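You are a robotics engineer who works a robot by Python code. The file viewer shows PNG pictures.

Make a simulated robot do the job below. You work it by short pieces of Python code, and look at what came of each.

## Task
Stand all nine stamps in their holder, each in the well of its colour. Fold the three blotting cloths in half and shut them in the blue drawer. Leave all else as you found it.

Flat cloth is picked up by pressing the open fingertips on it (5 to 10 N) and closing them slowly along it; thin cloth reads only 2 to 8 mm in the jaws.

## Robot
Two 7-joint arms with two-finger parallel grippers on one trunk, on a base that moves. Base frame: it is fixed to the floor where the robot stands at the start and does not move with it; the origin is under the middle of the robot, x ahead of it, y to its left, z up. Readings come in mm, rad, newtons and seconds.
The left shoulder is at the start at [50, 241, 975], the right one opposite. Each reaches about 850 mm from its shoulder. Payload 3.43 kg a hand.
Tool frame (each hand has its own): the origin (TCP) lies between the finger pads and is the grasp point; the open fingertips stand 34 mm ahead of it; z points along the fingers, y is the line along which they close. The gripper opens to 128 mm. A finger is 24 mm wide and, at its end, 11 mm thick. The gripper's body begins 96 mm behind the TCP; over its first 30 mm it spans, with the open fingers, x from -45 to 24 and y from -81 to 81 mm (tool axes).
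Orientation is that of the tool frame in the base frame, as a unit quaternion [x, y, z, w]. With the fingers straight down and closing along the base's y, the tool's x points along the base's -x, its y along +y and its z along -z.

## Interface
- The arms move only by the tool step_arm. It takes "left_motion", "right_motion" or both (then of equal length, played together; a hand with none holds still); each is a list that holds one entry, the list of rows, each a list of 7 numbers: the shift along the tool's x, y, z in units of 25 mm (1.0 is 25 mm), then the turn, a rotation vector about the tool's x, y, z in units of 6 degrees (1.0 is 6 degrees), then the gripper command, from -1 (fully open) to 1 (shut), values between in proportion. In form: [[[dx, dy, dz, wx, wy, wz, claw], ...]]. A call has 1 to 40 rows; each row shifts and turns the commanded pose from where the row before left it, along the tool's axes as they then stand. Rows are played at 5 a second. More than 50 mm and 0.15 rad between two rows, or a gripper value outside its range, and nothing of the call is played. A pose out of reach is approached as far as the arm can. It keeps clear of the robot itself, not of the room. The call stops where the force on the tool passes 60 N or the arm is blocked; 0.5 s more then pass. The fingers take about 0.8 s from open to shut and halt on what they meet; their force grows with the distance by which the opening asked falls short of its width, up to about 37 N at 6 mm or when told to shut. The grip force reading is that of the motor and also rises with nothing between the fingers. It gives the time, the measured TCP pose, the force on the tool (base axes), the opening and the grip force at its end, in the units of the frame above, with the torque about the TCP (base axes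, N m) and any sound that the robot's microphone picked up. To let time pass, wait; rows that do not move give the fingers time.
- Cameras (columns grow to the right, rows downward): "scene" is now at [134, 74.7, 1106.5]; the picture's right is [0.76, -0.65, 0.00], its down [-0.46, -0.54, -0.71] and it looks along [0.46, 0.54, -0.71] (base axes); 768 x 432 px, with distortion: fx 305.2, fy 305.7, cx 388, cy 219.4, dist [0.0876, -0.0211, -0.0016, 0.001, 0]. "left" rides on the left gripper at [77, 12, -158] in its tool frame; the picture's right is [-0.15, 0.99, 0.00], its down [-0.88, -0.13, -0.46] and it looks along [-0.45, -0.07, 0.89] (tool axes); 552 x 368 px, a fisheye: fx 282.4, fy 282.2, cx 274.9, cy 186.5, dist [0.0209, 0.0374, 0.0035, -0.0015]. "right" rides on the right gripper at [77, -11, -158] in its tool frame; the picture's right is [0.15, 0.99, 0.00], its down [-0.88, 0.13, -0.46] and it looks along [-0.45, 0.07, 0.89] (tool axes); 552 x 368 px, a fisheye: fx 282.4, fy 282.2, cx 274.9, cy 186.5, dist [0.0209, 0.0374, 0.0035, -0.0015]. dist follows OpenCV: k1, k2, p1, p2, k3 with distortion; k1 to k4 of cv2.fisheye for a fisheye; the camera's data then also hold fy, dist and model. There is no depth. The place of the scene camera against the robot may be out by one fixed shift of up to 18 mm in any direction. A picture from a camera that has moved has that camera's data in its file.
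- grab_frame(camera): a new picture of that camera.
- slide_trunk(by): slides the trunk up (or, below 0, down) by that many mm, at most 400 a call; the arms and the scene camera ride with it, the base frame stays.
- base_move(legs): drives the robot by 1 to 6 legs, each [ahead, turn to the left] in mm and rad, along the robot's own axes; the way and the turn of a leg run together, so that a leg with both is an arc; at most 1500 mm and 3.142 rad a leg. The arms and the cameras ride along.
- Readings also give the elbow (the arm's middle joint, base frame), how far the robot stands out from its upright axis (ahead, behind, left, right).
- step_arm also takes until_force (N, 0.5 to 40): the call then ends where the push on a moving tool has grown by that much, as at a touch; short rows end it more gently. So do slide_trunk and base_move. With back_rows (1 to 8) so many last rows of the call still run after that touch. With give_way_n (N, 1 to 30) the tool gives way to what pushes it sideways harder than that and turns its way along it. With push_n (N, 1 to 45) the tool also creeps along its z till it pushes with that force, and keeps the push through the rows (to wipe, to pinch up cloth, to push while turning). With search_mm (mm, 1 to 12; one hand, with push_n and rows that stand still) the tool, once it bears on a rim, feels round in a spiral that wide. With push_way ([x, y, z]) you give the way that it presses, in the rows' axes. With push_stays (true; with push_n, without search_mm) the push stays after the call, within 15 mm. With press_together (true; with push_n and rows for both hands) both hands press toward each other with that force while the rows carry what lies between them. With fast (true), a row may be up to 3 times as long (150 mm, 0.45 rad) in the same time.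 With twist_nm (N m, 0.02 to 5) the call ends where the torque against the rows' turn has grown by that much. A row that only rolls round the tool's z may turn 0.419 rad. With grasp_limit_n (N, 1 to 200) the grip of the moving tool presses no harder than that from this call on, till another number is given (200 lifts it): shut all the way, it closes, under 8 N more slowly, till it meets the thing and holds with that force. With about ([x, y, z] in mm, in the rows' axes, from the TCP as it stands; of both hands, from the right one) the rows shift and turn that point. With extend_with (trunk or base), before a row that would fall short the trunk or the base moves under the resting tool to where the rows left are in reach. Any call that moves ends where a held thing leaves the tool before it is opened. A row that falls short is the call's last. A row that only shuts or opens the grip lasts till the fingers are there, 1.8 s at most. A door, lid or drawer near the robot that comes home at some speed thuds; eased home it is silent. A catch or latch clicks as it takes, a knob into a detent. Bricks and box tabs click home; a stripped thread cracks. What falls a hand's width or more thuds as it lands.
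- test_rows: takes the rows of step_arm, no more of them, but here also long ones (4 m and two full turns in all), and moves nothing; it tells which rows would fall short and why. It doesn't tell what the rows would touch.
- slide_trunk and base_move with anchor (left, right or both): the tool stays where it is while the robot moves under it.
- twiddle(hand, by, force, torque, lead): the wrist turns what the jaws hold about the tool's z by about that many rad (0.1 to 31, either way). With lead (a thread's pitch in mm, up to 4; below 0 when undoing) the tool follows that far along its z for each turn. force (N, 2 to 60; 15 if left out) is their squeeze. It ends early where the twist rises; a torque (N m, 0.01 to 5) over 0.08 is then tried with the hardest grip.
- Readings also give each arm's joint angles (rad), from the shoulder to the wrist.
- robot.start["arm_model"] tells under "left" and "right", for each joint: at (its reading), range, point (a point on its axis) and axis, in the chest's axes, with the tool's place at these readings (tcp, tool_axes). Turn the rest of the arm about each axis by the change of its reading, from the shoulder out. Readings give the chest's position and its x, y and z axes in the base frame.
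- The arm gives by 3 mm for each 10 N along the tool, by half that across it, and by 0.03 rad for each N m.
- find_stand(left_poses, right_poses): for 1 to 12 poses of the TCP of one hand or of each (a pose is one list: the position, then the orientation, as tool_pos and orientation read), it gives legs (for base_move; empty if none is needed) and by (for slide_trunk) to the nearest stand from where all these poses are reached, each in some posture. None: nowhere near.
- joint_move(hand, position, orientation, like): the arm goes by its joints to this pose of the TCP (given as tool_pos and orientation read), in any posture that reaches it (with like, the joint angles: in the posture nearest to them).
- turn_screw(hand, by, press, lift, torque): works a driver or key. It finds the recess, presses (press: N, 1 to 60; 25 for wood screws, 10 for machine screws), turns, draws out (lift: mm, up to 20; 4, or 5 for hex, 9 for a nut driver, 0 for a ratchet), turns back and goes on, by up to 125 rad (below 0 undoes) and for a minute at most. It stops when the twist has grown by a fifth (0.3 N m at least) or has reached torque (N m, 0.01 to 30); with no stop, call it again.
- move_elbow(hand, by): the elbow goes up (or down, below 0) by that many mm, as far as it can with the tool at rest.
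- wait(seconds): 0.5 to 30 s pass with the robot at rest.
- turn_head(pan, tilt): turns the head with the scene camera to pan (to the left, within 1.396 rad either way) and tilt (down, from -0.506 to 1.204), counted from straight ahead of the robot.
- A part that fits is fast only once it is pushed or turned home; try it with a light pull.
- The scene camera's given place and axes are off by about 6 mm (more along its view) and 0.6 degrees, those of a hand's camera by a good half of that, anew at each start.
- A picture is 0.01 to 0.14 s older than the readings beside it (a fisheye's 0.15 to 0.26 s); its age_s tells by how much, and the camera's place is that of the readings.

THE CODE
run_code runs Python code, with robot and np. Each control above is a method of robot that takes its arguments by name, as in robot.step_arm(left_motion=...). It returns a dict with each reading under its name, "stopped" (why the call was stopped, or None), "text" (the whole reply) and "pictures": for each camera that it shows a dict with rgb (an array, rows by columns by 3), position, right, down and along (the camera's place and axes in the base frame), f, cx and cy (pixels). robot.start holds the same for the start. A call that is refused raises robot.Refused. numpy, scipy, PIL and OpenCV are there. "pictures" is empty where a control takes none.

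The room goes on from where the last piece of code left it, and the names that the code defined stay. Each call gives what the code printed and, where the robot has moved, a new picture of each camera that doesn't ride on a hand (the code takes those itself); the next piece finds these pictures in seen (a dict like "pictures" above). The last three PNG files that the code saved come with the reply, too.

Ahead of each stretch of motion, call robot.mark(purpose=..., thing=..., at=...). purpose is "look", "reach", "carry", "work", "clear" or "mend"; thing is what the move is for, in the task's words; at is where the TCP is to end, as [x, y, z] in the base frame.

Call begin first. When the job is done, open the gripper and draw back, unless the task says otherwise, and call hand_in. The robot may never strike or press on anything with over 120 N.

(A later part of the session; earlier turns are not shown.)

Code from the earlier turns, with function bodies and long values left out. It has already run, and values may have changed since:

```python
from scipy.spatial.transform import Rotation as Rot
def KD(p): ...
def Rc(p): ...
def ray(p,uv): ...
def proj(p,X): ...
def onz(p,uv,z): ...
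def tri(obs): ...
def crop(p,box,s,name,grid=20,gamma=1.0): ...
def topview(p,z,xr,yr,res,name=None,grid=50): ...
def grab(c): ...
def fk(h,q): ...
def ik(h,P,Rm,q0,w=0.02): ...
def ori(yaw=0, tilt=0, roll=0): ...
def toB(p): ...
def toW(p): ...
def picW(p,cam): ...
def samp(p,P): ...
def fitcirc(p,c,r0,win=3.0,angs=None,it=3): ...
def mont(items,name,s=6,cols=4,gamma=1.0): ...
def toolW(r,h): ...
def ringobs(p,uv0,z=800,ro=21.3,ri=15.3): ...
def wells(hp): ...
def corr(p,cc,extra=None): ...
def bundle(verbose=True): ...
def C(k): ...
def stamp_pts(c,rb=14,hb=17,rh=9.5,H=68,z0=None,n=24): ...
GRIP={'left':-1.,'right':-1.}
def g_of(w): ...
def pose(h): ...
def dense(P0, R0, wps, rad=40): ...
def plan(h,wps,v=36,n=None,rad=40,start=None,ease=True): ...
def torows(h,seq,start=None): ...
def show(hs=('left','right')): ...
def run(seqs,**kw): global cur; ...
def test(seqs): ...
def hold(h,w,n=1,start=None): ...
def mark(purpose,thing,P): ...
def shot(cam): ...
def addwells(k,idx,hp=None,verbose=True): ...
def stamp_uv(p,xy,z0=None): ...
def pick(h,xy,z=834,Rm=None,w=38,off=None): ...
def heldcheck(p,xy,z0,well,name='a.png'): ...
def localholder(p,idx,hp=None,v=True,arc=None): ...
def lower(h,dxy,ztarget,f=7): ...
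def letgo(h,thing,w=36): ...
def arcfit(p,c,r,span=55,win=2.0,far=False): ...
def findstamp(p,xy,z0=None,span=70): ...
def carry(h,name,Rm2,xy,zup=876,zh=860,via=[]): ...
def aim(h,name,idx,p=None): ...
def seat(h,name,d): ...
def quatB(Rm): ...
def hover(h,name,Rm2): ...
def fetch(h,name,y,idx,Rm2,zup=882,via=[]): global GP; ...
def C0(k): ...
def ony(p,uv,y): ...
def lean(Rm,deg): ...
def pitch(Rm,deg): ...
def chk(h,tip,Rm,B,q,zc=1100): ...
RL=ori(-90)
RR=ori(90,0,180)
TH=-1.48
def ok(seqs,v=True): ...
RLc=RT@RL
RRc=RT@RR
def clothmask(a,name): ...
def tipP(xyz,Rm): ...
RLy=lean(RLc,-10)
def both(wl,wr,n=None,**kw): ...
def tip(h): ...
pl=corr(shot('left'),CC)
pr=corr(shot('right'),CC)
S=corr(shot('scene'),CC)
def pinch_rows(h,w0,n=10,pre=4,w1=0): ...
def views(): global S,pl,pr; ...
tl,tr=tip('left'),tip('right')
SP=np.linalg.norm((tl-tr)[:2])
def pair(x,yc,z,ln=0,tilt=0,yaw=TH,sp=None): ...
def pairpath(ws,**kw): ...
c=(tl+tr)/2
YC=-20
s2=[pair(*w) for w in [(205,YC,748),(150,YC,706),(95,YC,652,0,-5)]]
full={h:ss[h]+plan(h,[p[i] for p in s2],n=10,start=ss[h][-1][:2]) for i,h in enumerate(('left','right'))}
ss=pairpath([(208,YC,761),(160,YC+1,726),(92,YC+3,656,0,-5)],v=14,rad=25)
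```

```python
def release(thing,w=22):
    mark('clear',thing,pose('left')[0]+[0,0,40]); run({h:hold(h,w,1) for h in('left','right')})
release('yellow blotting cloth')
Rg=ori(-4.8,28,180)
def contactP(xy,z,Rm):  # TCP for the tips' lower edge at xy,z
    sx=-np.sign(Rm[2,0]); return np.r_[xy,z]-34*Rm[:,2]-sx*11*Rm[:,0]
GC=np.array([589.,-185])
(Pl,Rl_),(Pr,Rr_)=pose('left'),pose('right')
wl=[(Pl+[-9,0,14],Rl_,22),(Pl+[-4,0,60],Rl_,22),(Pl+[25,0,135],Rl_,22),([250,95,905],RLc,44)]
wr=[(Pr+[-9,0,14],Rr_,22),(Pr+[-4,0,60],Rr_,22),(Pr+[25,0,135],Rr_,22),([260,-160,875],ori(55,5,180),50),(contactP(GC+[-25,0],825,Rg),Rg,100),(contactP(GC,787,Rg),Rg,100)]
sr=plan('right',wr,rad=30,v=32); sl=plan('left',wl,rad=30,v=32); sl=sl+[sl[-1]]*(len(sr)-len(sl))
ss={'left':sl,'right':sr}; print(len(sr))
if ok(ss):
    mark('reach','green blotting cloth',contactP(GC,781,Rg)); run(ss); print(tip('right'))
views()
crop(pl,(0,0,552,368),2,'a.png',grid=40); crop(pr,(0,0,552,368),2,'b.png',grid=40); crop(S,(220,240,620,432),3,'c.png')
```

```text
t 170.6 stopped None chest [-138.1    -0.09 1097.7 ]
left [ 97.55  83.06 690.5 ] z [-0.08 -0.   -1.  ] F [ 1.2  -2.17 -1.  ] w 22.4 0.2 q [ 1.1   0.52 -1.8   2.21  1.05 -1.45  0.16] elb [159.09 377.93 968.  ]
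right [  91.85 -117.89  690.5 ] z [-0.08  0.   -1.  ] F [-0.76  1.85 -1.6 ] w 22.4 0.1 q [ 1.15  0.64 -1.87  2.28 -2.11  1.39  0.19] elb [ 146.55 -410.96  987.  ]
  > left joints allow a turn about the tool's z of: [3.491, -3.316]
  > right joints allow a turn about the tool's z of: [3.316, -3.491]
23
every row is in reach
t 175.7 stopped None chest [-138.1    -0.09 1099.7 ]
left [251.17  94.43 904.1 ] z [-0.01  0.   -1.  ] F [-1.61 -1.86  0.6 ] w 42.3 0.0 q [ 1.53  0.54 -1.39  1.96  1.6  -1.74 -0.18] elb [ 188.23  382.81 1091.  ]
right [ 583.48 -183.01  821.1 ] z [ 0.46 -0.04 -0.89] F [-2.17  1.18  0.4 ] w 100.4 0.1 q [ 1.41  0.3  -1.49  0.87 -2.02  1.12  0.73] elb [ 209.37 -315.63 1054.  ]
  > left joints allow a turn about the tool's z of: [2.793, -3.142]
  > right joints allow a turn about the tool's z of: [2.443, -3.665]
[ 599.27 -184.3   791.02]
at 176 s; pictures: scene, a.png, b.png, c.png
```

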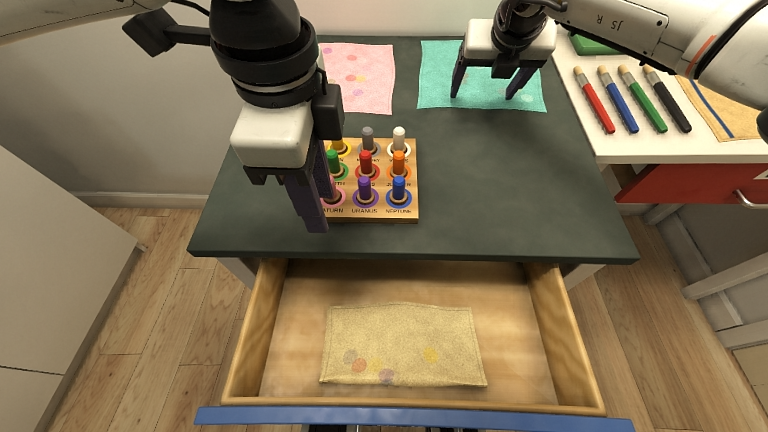

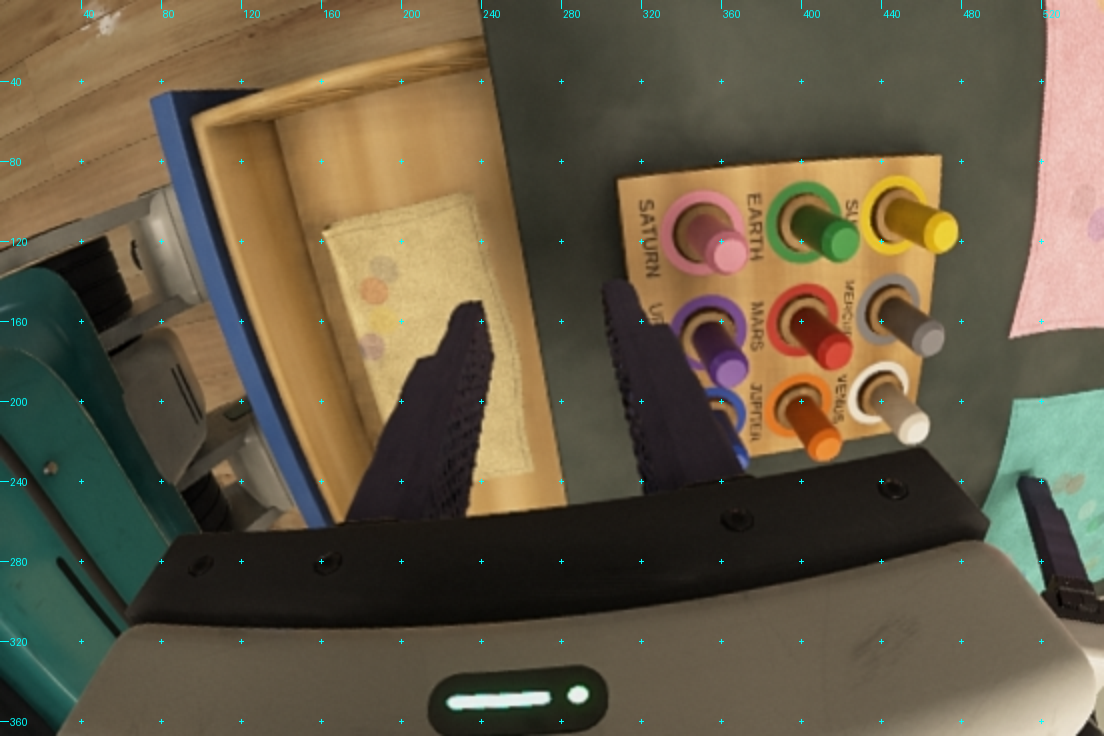

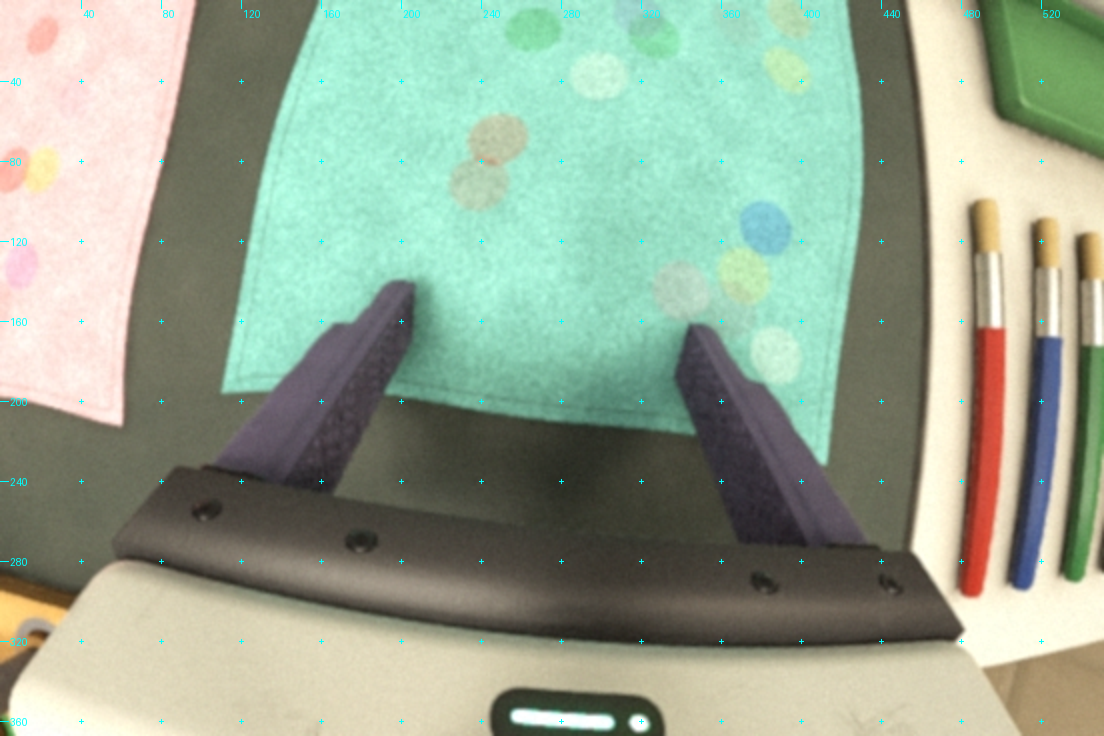

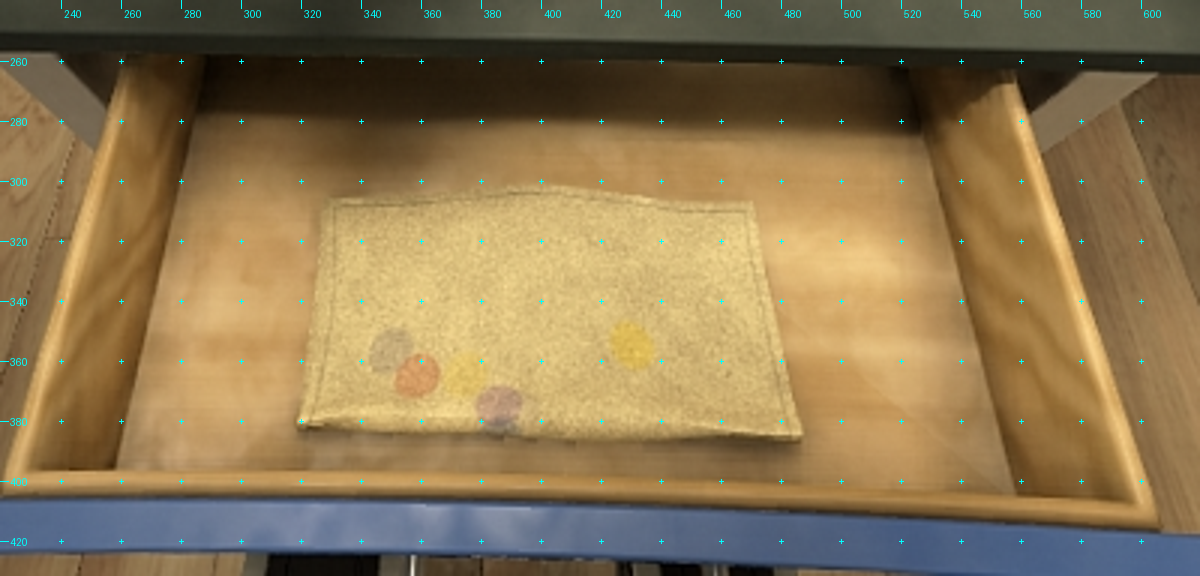

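```python
SY=S; print('yellow folded corners',onz(S,[(329,305.5),(470.5,306.5),(487.5,385.5),(318.5,382.5)],644))
def slide(h,wps,pre=4,f=6,v=18,**kw):
    P,Rm=pose(h); s=[(P,Rm,GRIP[h])]*pre+plan(h,wps,v=v,**kw)
    way=Rm.T@[0,0,-1.]
    return run({h:s},push_n=f,push_way=[float(x) for x in way])
P,Rm=pose('right')
mark('work','green blotting cloth',P+[-285,-12,-4])
slide('right',[(P+[-70,-4,0],Rm)])
views(); print(tip('right'))
crop(pr,(0,0,552,368),2,'b.png',grid=40); topview(S,779,(220,860),(-400,300),0.8,'a.png');
```

```text
yellow folded corners [[ 198.24  115.16  644.  ]
 [ 195.48 -140.24  644.  ]
 [  73.65 -146.46  644.  ]
 [  78.05  118.58  644.  ]]
t 178.1 stopped None chest [-138.37    0.08 1099.7 ]
right [ 516.43 -187.5   817.1 ] z [ 0.48 -0.04 -0.88] F [3.24 1.33 6.9 ] w 100.4 0.2 q [ 1.38  0.54 -1.52  1.35 -2.13  1.19  0.99] elb [ 183.88 -382.38 1049.  ]
  > right joints allow a turn about the tool's z of: [2.443, -4.014]
[ 532.83 -188.81  787.35]
at 178 s; pictures: scene, b.png, a.png
```

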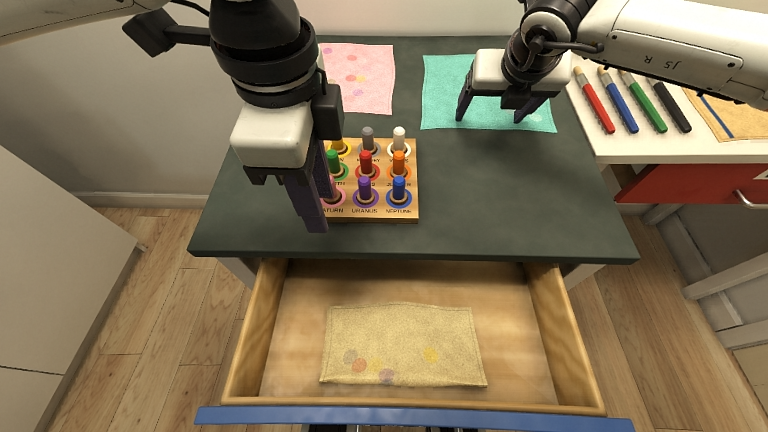

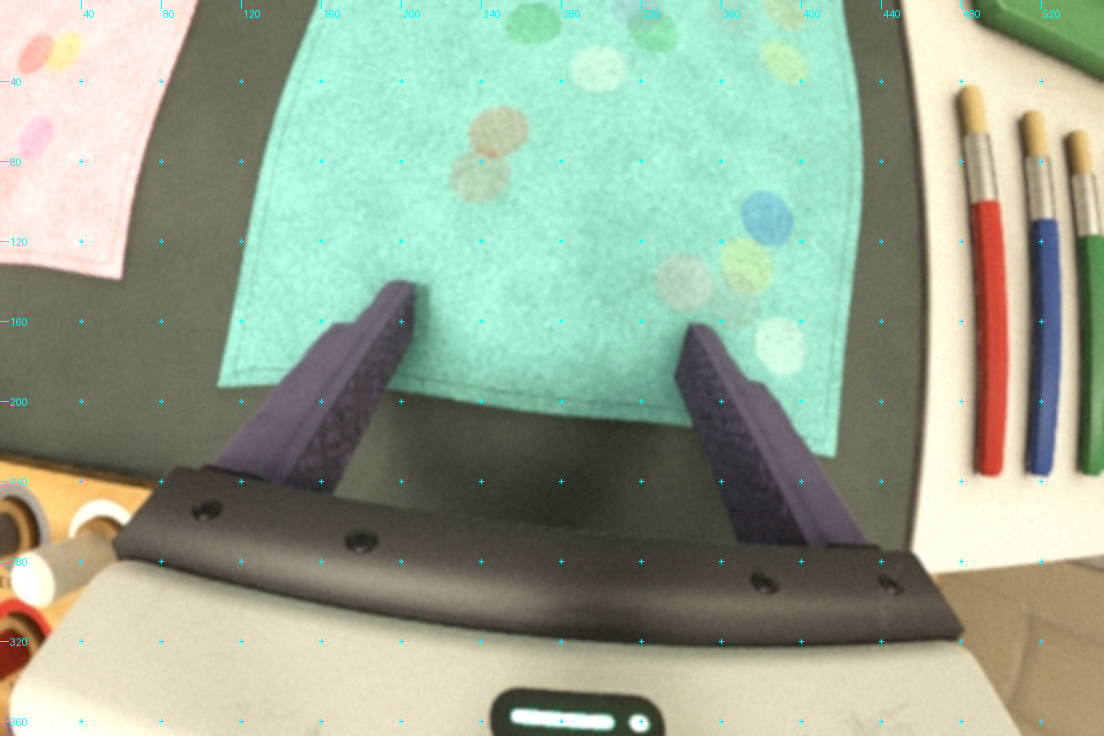

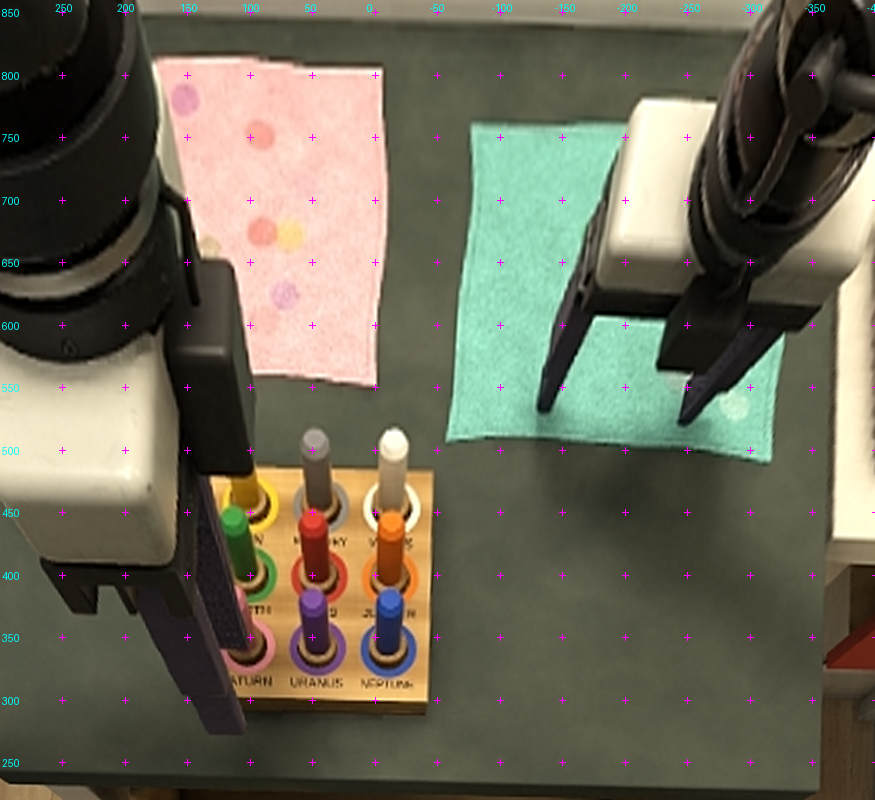

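```python
P,Rm=pose('right'); R2_=ori(-1.5,28,180)
slide('right',[(P+[-232,-14,0],R2_)],pre=1,v=22)
views(); print(tip('right'))
crop(pr,(0,0,552,368),2,'b.png',grid=40); topview(pr,779,(240,560),(-370,-40),0.4,'a.png',grid=20);
```

```text
t 181.3 stopped None chest [-138.18    0.03 1099.7 ]
right [ 283.94 -201.55  817.3 ] z [ 0.46 -0.01 -0.89] F [0.49 0.29 4.4 ] w 100.4 0.0 q [ 1.26  0.98 -1.53  2.33 -2.32  1.45  1.43] elb [  92.61 -487.92 1043.1 ]
  > right joints allow a turn about the tool's z of: [2.269, -4.887]
[ 299.69 -201.99  787.17]
at 181 s; pictures: scene, b.png, a.png
```

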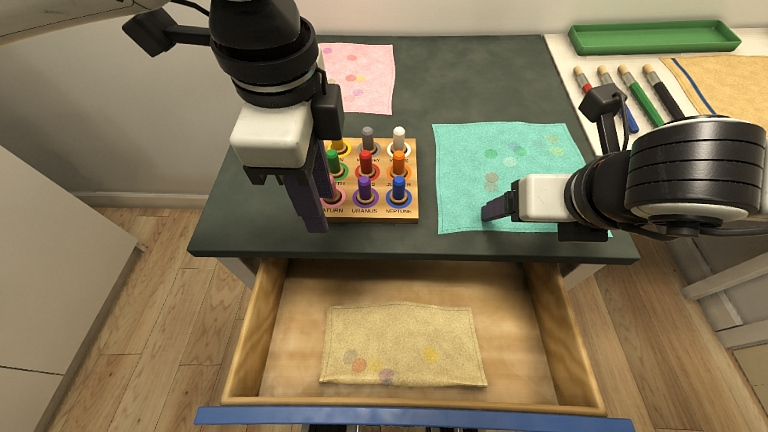

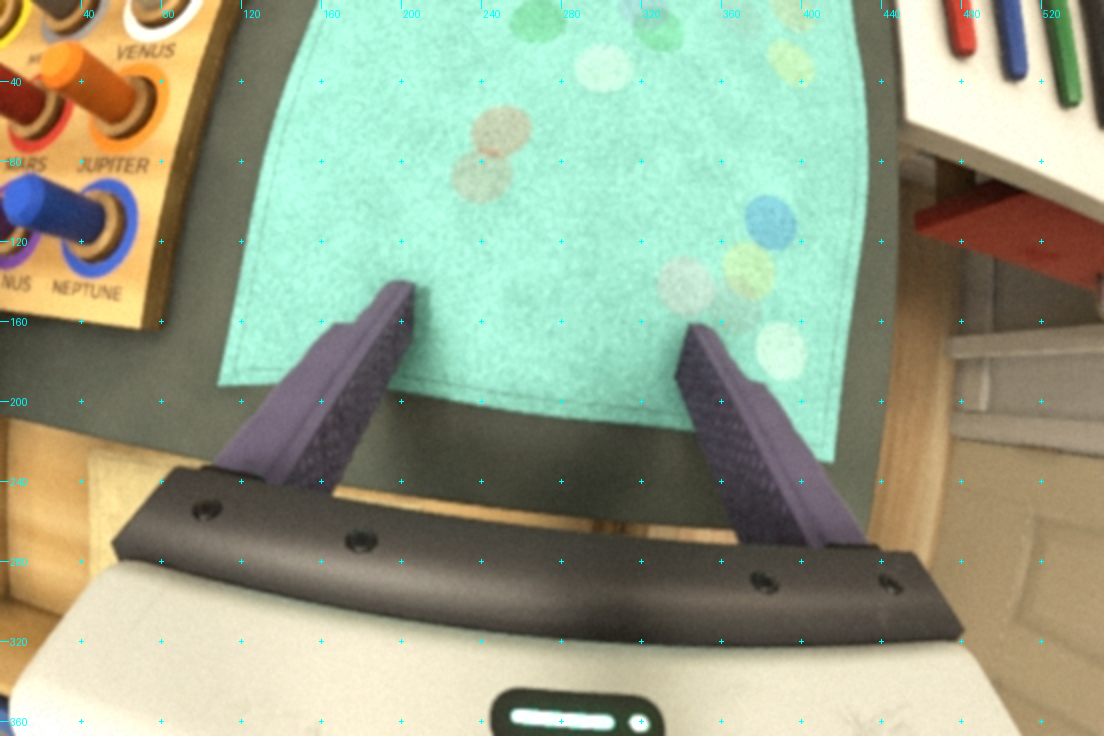

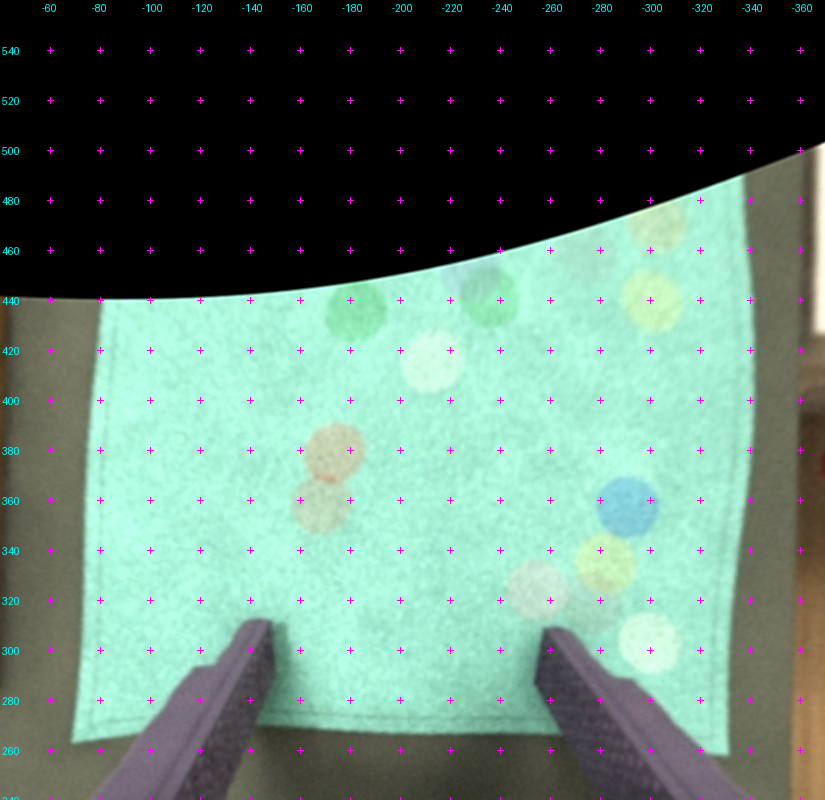

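```python
print(onz(S,[(432,124),(565,122.5),(437.5,233.5),(612,236.5)],779))
YL=np.array([392.,-108]); YR=np.array([388.,-311])
def tohover(YL,YR,zt=800):
    (Pl,Rl_),(Pr,Rr_)=pose('left'),pose('right')
    wl=[(tipP([YL[0]-25,YL[1]+15,868],RLy),RLy,52),(tipP([*YL,zt+2],RLy),RLy,52)]
    wr=[(Pr+[2,-2,32],Rr_,100),(tipP([YR[0]-10,YR[1],830],RRc),RRc,52),(tipP([*YR,zt],RRc),RRc,52)]
    sr=plan('right',wr,rad=25,v=34); sl=plan('left',wl,rad=35,n=len(sr)-3)
    sl=[(Pl,Rl_,GRIP['left'])]*3+sl
    return {'left':sl,'right':sr}
ss=tohover(YL,YR)
for a,b in zip(ss['left'],ss['right']): print(a[0]+34*a[1][:,2],b[0],np.linalg.norm((a[0]-140*a[1][:,2])-(b[0]-158*b[1][:,2]+77*b[1][:,0])).round())
if ok(ss):
    mark('reach','green blotting cloth',np.r_[YL,815]); run(ss); print(tip('left'),tip('right'))
views()
topview(pl,780,(230,560),(-260,-40),0.4,'a.png',grid=20); topview(pr,780,(230,560),(-380,-160),0.4,'b.png',grid=20);
```

```text
[[ 521.82  -81.72  779.  ]
 [ 517.2  -338.54  779.  ]
 [ 269.33  -70.44  779.  ]
 [ 262.9  -330.06  779.  ]]
[250.83  94.69 870.1 ] [ 284.7  -202.31  828.68] 301.0
[250.83  94.69 870.1 ] [ 287.63 -205.56  845.39] 302.0
[250.83  94.69 870.1 ] [ 294.43 -213.46  850.66] 306.0
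[255.68  86.86 869.99] [ 301.93 -222.21  851.85] 303.0
[266.06  70.08 869.77] [ 309.43 -230.96  853.05] 292.0
[279.9   47.71 869.48] [ 316.92 -239.71  854.25] 275.0
[293.75  25.34 869.2 ] [ 324.42 -248.46  855.44] 258.0
[307.59   2.97 868.94] [ 331.91 -257.21  856.64] 241.0
[321.44 -19.39 868.7 ] [ 339.41 -265.96  857.84] 223.0
[335.28 -41.76 868.47] [ 346.91 -274.71  859.03] 205.0
[349.12 -64.11 868.23] [ 354.4  -283.46  860.23] 188.0
[361.93 -83.05 863.17] [ 361.9  -292.21  861.43] 174.0
[372.92 -95.5  849.53] [ 369.4  -300.96  862.63] 165.0
[ 382.21 -102.13  827.85] [ 377.26 -308.64  859.85] 162.0
[ 388.88 -106.13  810.22] [ 384.35 -310.93  844.78] 159.0
[ 392. -108.  802.] [ 388. -311.  834.] 157.0
every row is in reach
t 184.9 stopped None chest [-138.1    -0.09 1098.3 ]
left [ 392.29 -101.86  835.5 ] z [-0.   -0.17 -0.98] F [ 0.46 -0.22 -0.1 ] w 52.5 0.1 q [ 1.44 -0.13 -1.43  0.89  1.46 -1.46 -0.6 ] elb [ 214.84  181.78 1060.  ]
right [ 385.64 -310.93  829.7 ] z [-0.01 -0.01 -1.  ] F [-0.97 -0.57 -0.4 ] w 52.8 0.0 q [ 1.48  0.85 -1.54  1.45 -1.62  1.54 -0.95] elb [ 129.44 -461.28 1080.  ]
  > left joints allow a turn about the tool's z of: [2.269, -3.665]
  > right joints allow a turn about the tool's z of: [3.84, -1.92]
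[ 392.23 -107.76  802.01] [ 385.17 -311.11  795.7 ]
at 185 s; pictures: scene, a.png, b.png
```

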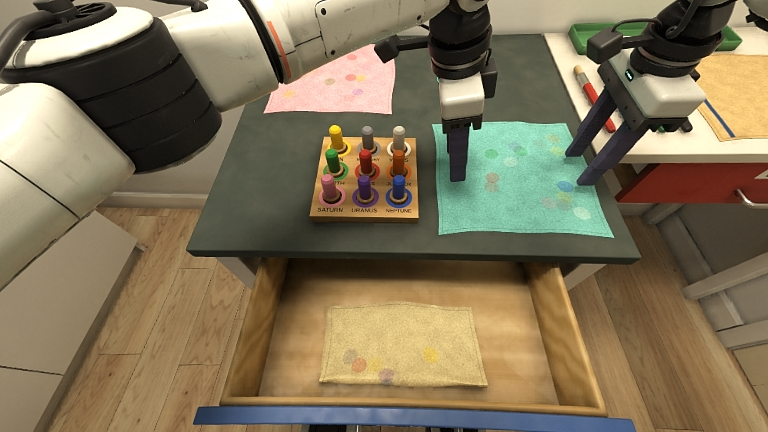

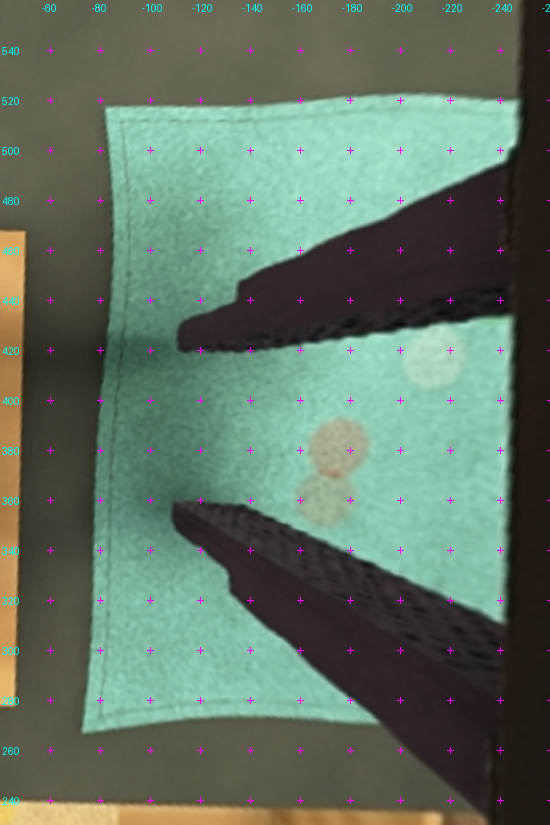

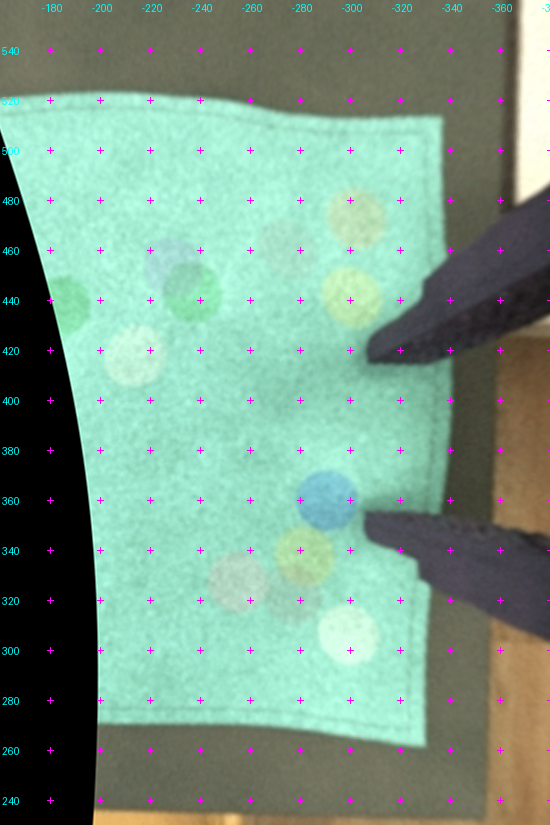

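```python
def pinch(YL,YR,thing):
    ss=both([(tipP([*YL,785.5],RLy),RLy,None)],[(tipP([*YR,784],RRc),RRc,None)],n=2)
    run(ss); print(tip('left'),tip('right'))
    mark('work',thing,pose('left')[0]-[0,0,3])
    run({h:pinch_rows(h,52,9,6) for h in('left','right')},push_n=9); print(tip('left'),tip('right'))
    views()
    crop(pl,(100,40,460,280),3,'a.png',grid=40); crop(pr,(100,40,460,280),3,'b.png',grid=40); crop(S,(410,100,650,270),5,'c.png')
pinch(np.array([393.8,-108]),np.array([389.,-311]),'green blotting cloth')
```

```text
t 185.8 stopped None chest [-138.2    -0.07 1098.3 ]
left [ 393.92 -101.97  819.3 ] z [ 0.01 -0.17 -0.98] F [ 0.13 -2.31  0.5 ] w 52.5 0.0 q [ 1.41 -0.13 -1.44  0.88  1.44 -1.44 -0.6 ] elb [ 213.37  180.09 1052.  ]
right [ 389.4  -310.35  818.1 ] z [ 0.  0. -1.] F [-1.8  -0.98 -0.5 ] w 52.8 0.0 q [ 1.46  0.85 -1.54  1.45 -1.64  1.5  -0.96] elb [ 129.19 -462.25 1075.  ]
  > left joints allow a turn about the tool's z of: [2.269, -3.665]
  > right joints allow a turn about the tool's z of: [3.84, -1.92]
[ 394.11 -107.85  785.81] [ 389.51 -310.27  784.1 ]
t 194.5 stopped None chest [-139.24    0.31 1098.3 ]
left [ 393.49 -104.03  816.5 ] z [ 0.01 -0.18 -0.98] F [ 0.86 -1.87  8.9 ] w 4.9 7.0 q [ 1.4  -0.14 -1.43  0.87  1.43 -1.43 -0.61] elb [ 212.87  178.16 1049.  ]
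right [ 388.55 -310.03  815.6 ] z [ 0. -0. -1.] F [-4.35 -0.84  8.8 ] w 4.5 3.9 q [ 1.45  0.85 -1.54  1.44 -1.64  1.5  -0.95] elb [ 129.44 -461.28 1073.  ]
  > left joints allow a turn about the tool's z of: [2.269, -3.665]
  > right joints allow a turn about the tool's z of: [3.84, -1.92]
[ 393.76 -110.11  783.05] [ 388.65 -310.05  781.6 ]
at 195 s; pictures: scene, a.png, b.png, c.png
```

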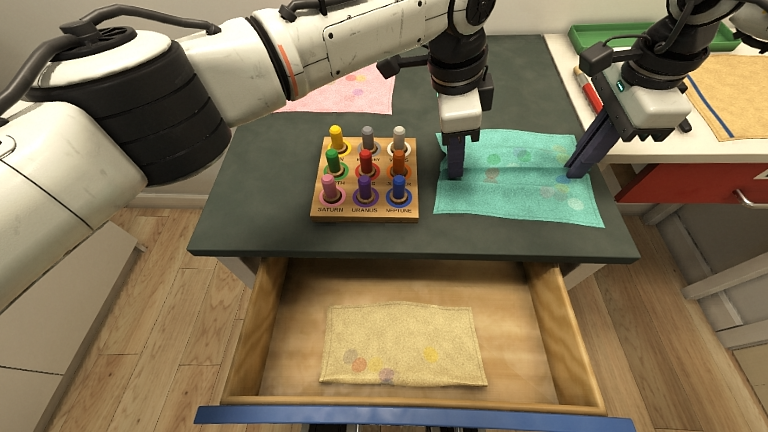

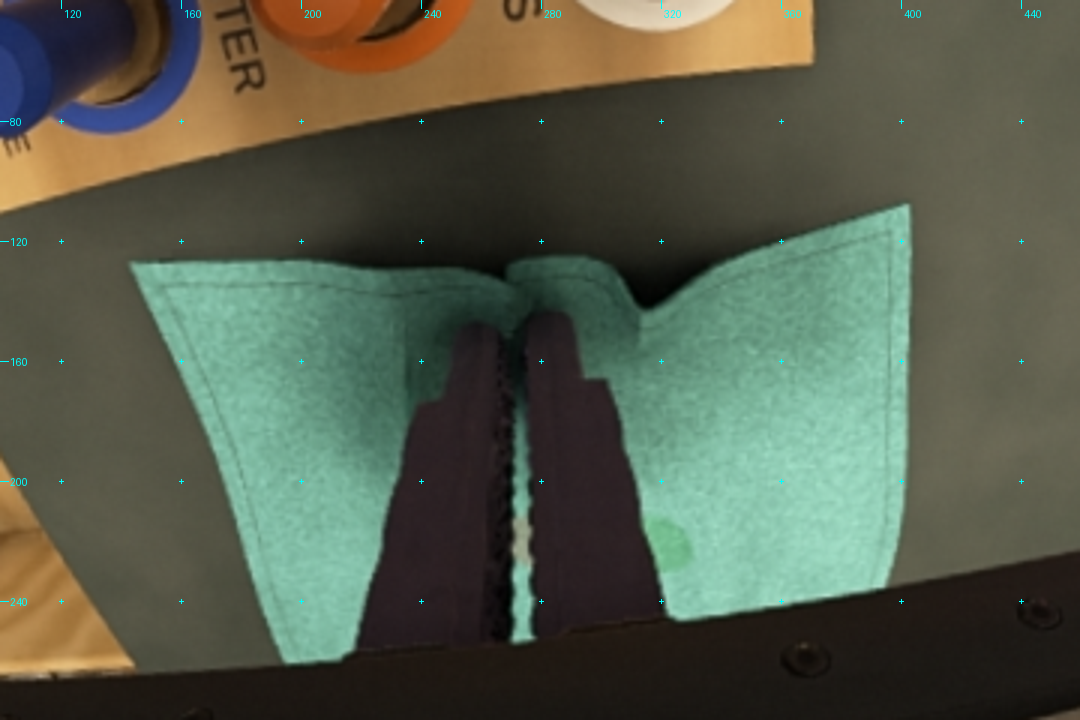

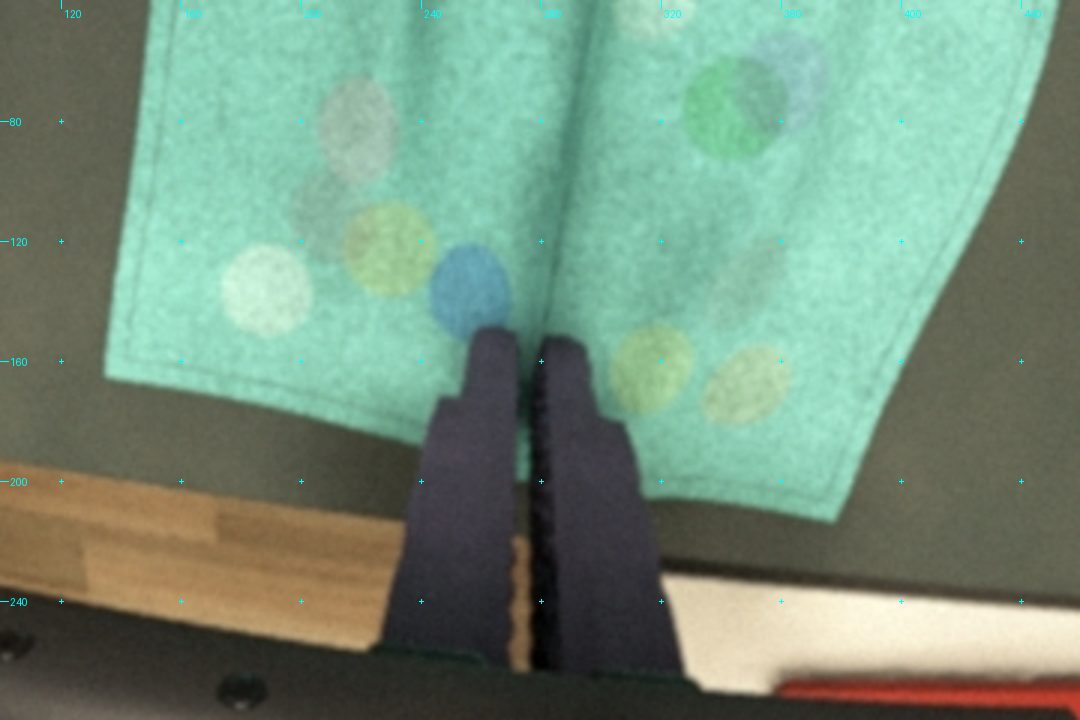

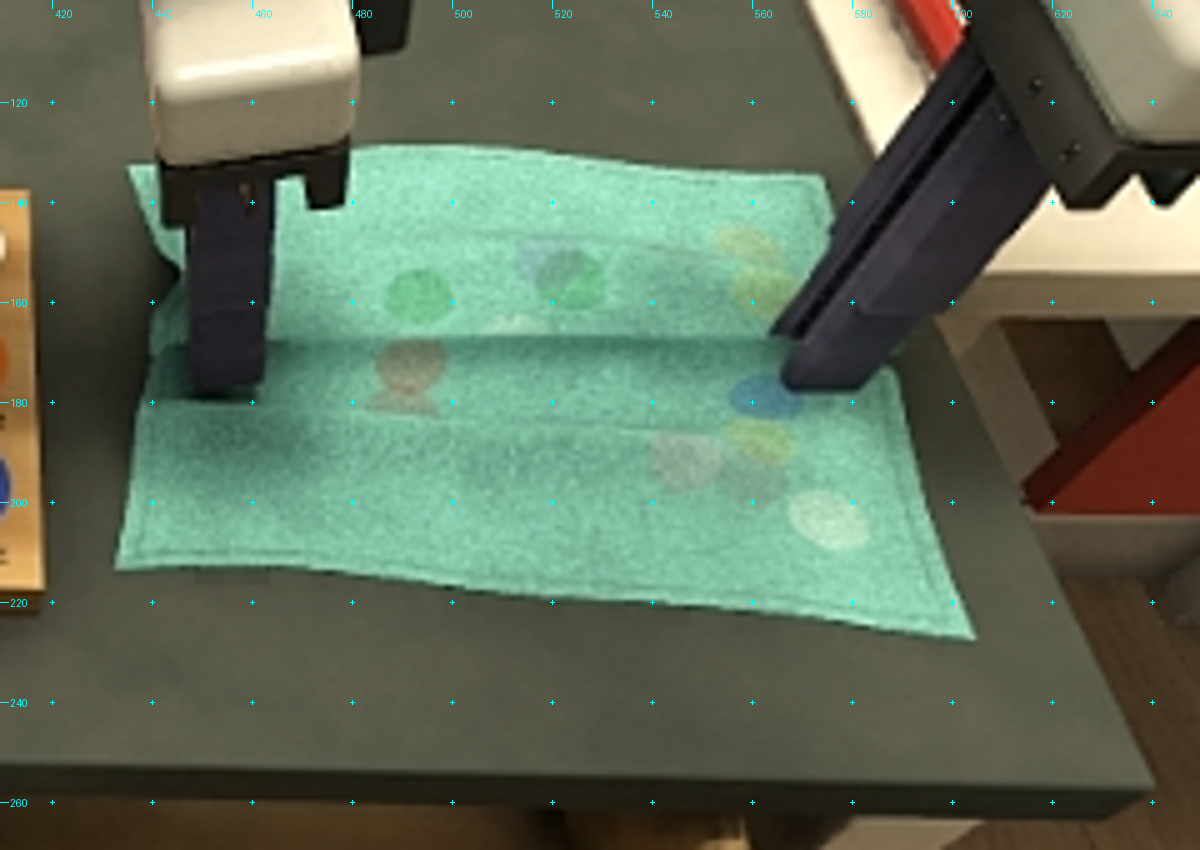

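```python
cur=robot.wait(seconds=0.6); show(); views()
crop(pl,(100,40,460,280),3,'a.png',grid=40); crop(pr,(100,40,460,280),3,'b.png',grid=40); crop(S,(410,100,650,270),5,'c.png')
```

```text
t 195.1 stopped None chest [-139.24    0.31 1098.3 ]
left [ 393.49 -104.03  816.5 ] z [ 0.01 -0.18 -0.98] F [ 0.64 -1.92  8.8 ] w 4.9 7.0 q [ 1.4  -0.14 -1.43  0.87  1.43 -1.43 -0.61] elb [ 212.87  178.16 1049.  ]
right [ 388.55 -310.03  815.6 ] z [ 0. -0. -1.] F [-4.44 -0.82  8.9 ] w 4.5 4.3 q [ 1.45  0.85 -1.54  1.44 -1.64  1.5  -0.95] elb [ 129.44 -461.28 1073.  ]
at 195 s; pictures: scene, a.png, b.png, c.png
```

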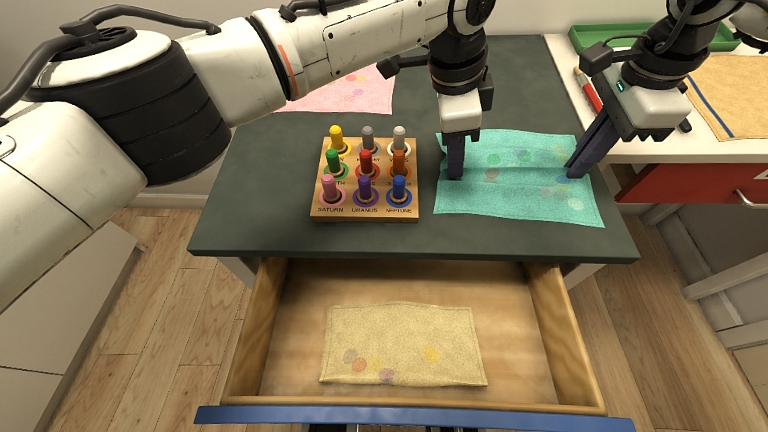

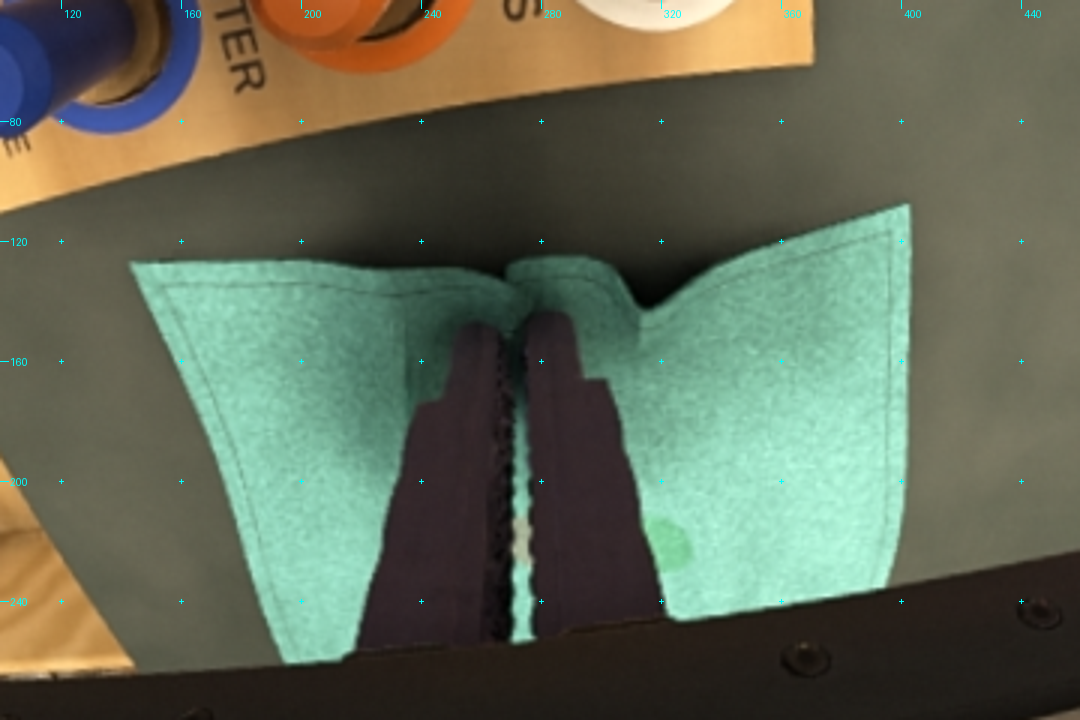

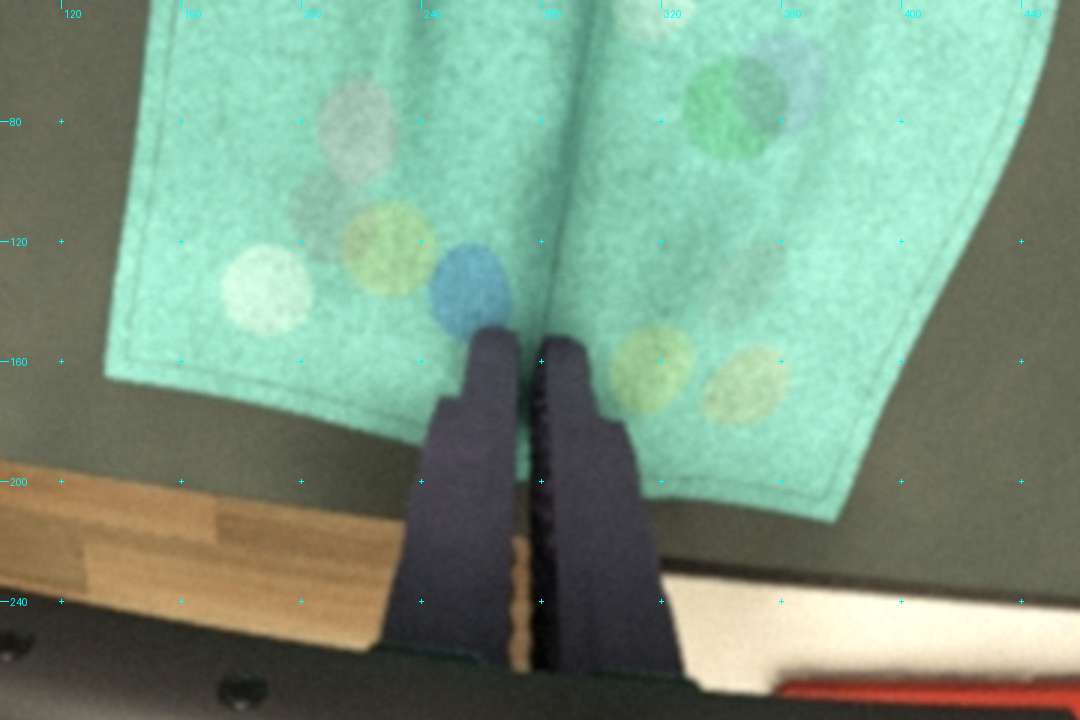

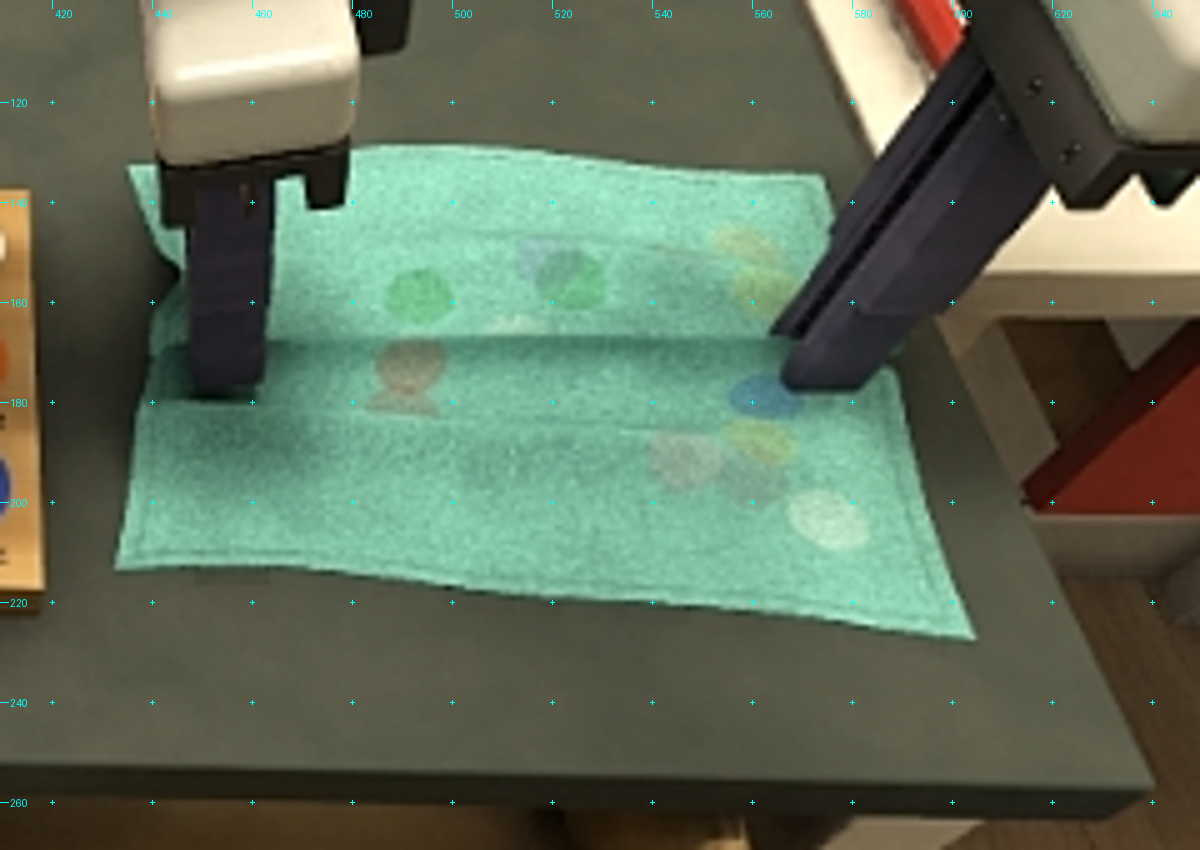

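```python
run({h:hold(h,0,1) for h in('left','right')},grasp_limit_n=200); views()
crop(pl,(100,40,460,280),3,'a.png',grid=40); crop(pr,(100,40,460,280),3,'b.png',grid=40)
```

```text
t 195.4 stopped None chest [-139.24    0.31 1098.3 ]
left [ 393.49 -104.03  816.5 ] z [ 0.01 -0.18 -0.98] F [ 0.67 -1.82  8.8 ] w 4.9 7.7 q [ 1.4  -0.14 -1.43  0.87  1.43 -1.43 -0.61] elb [ 212.87  178.16 1049.  ]
right [ 388.55 -310.03  815.6 ] z [ 0. -0. -1.] F [-4.42 -0.72  8.8 ] w 4.5 4.4 q [ 1.45  0.85 -1.54  1.44 -1.64  1.5  -0.95] elb [ 129.44 -461.28 1073.  ]
  > left joints allow a turn about the tool's z of: [2.269, -3.665]
  > right joints allow a turn about the tool's z of: [3.84, -1.92]
at 195 s; pictures: scene, a.png, b.png
```

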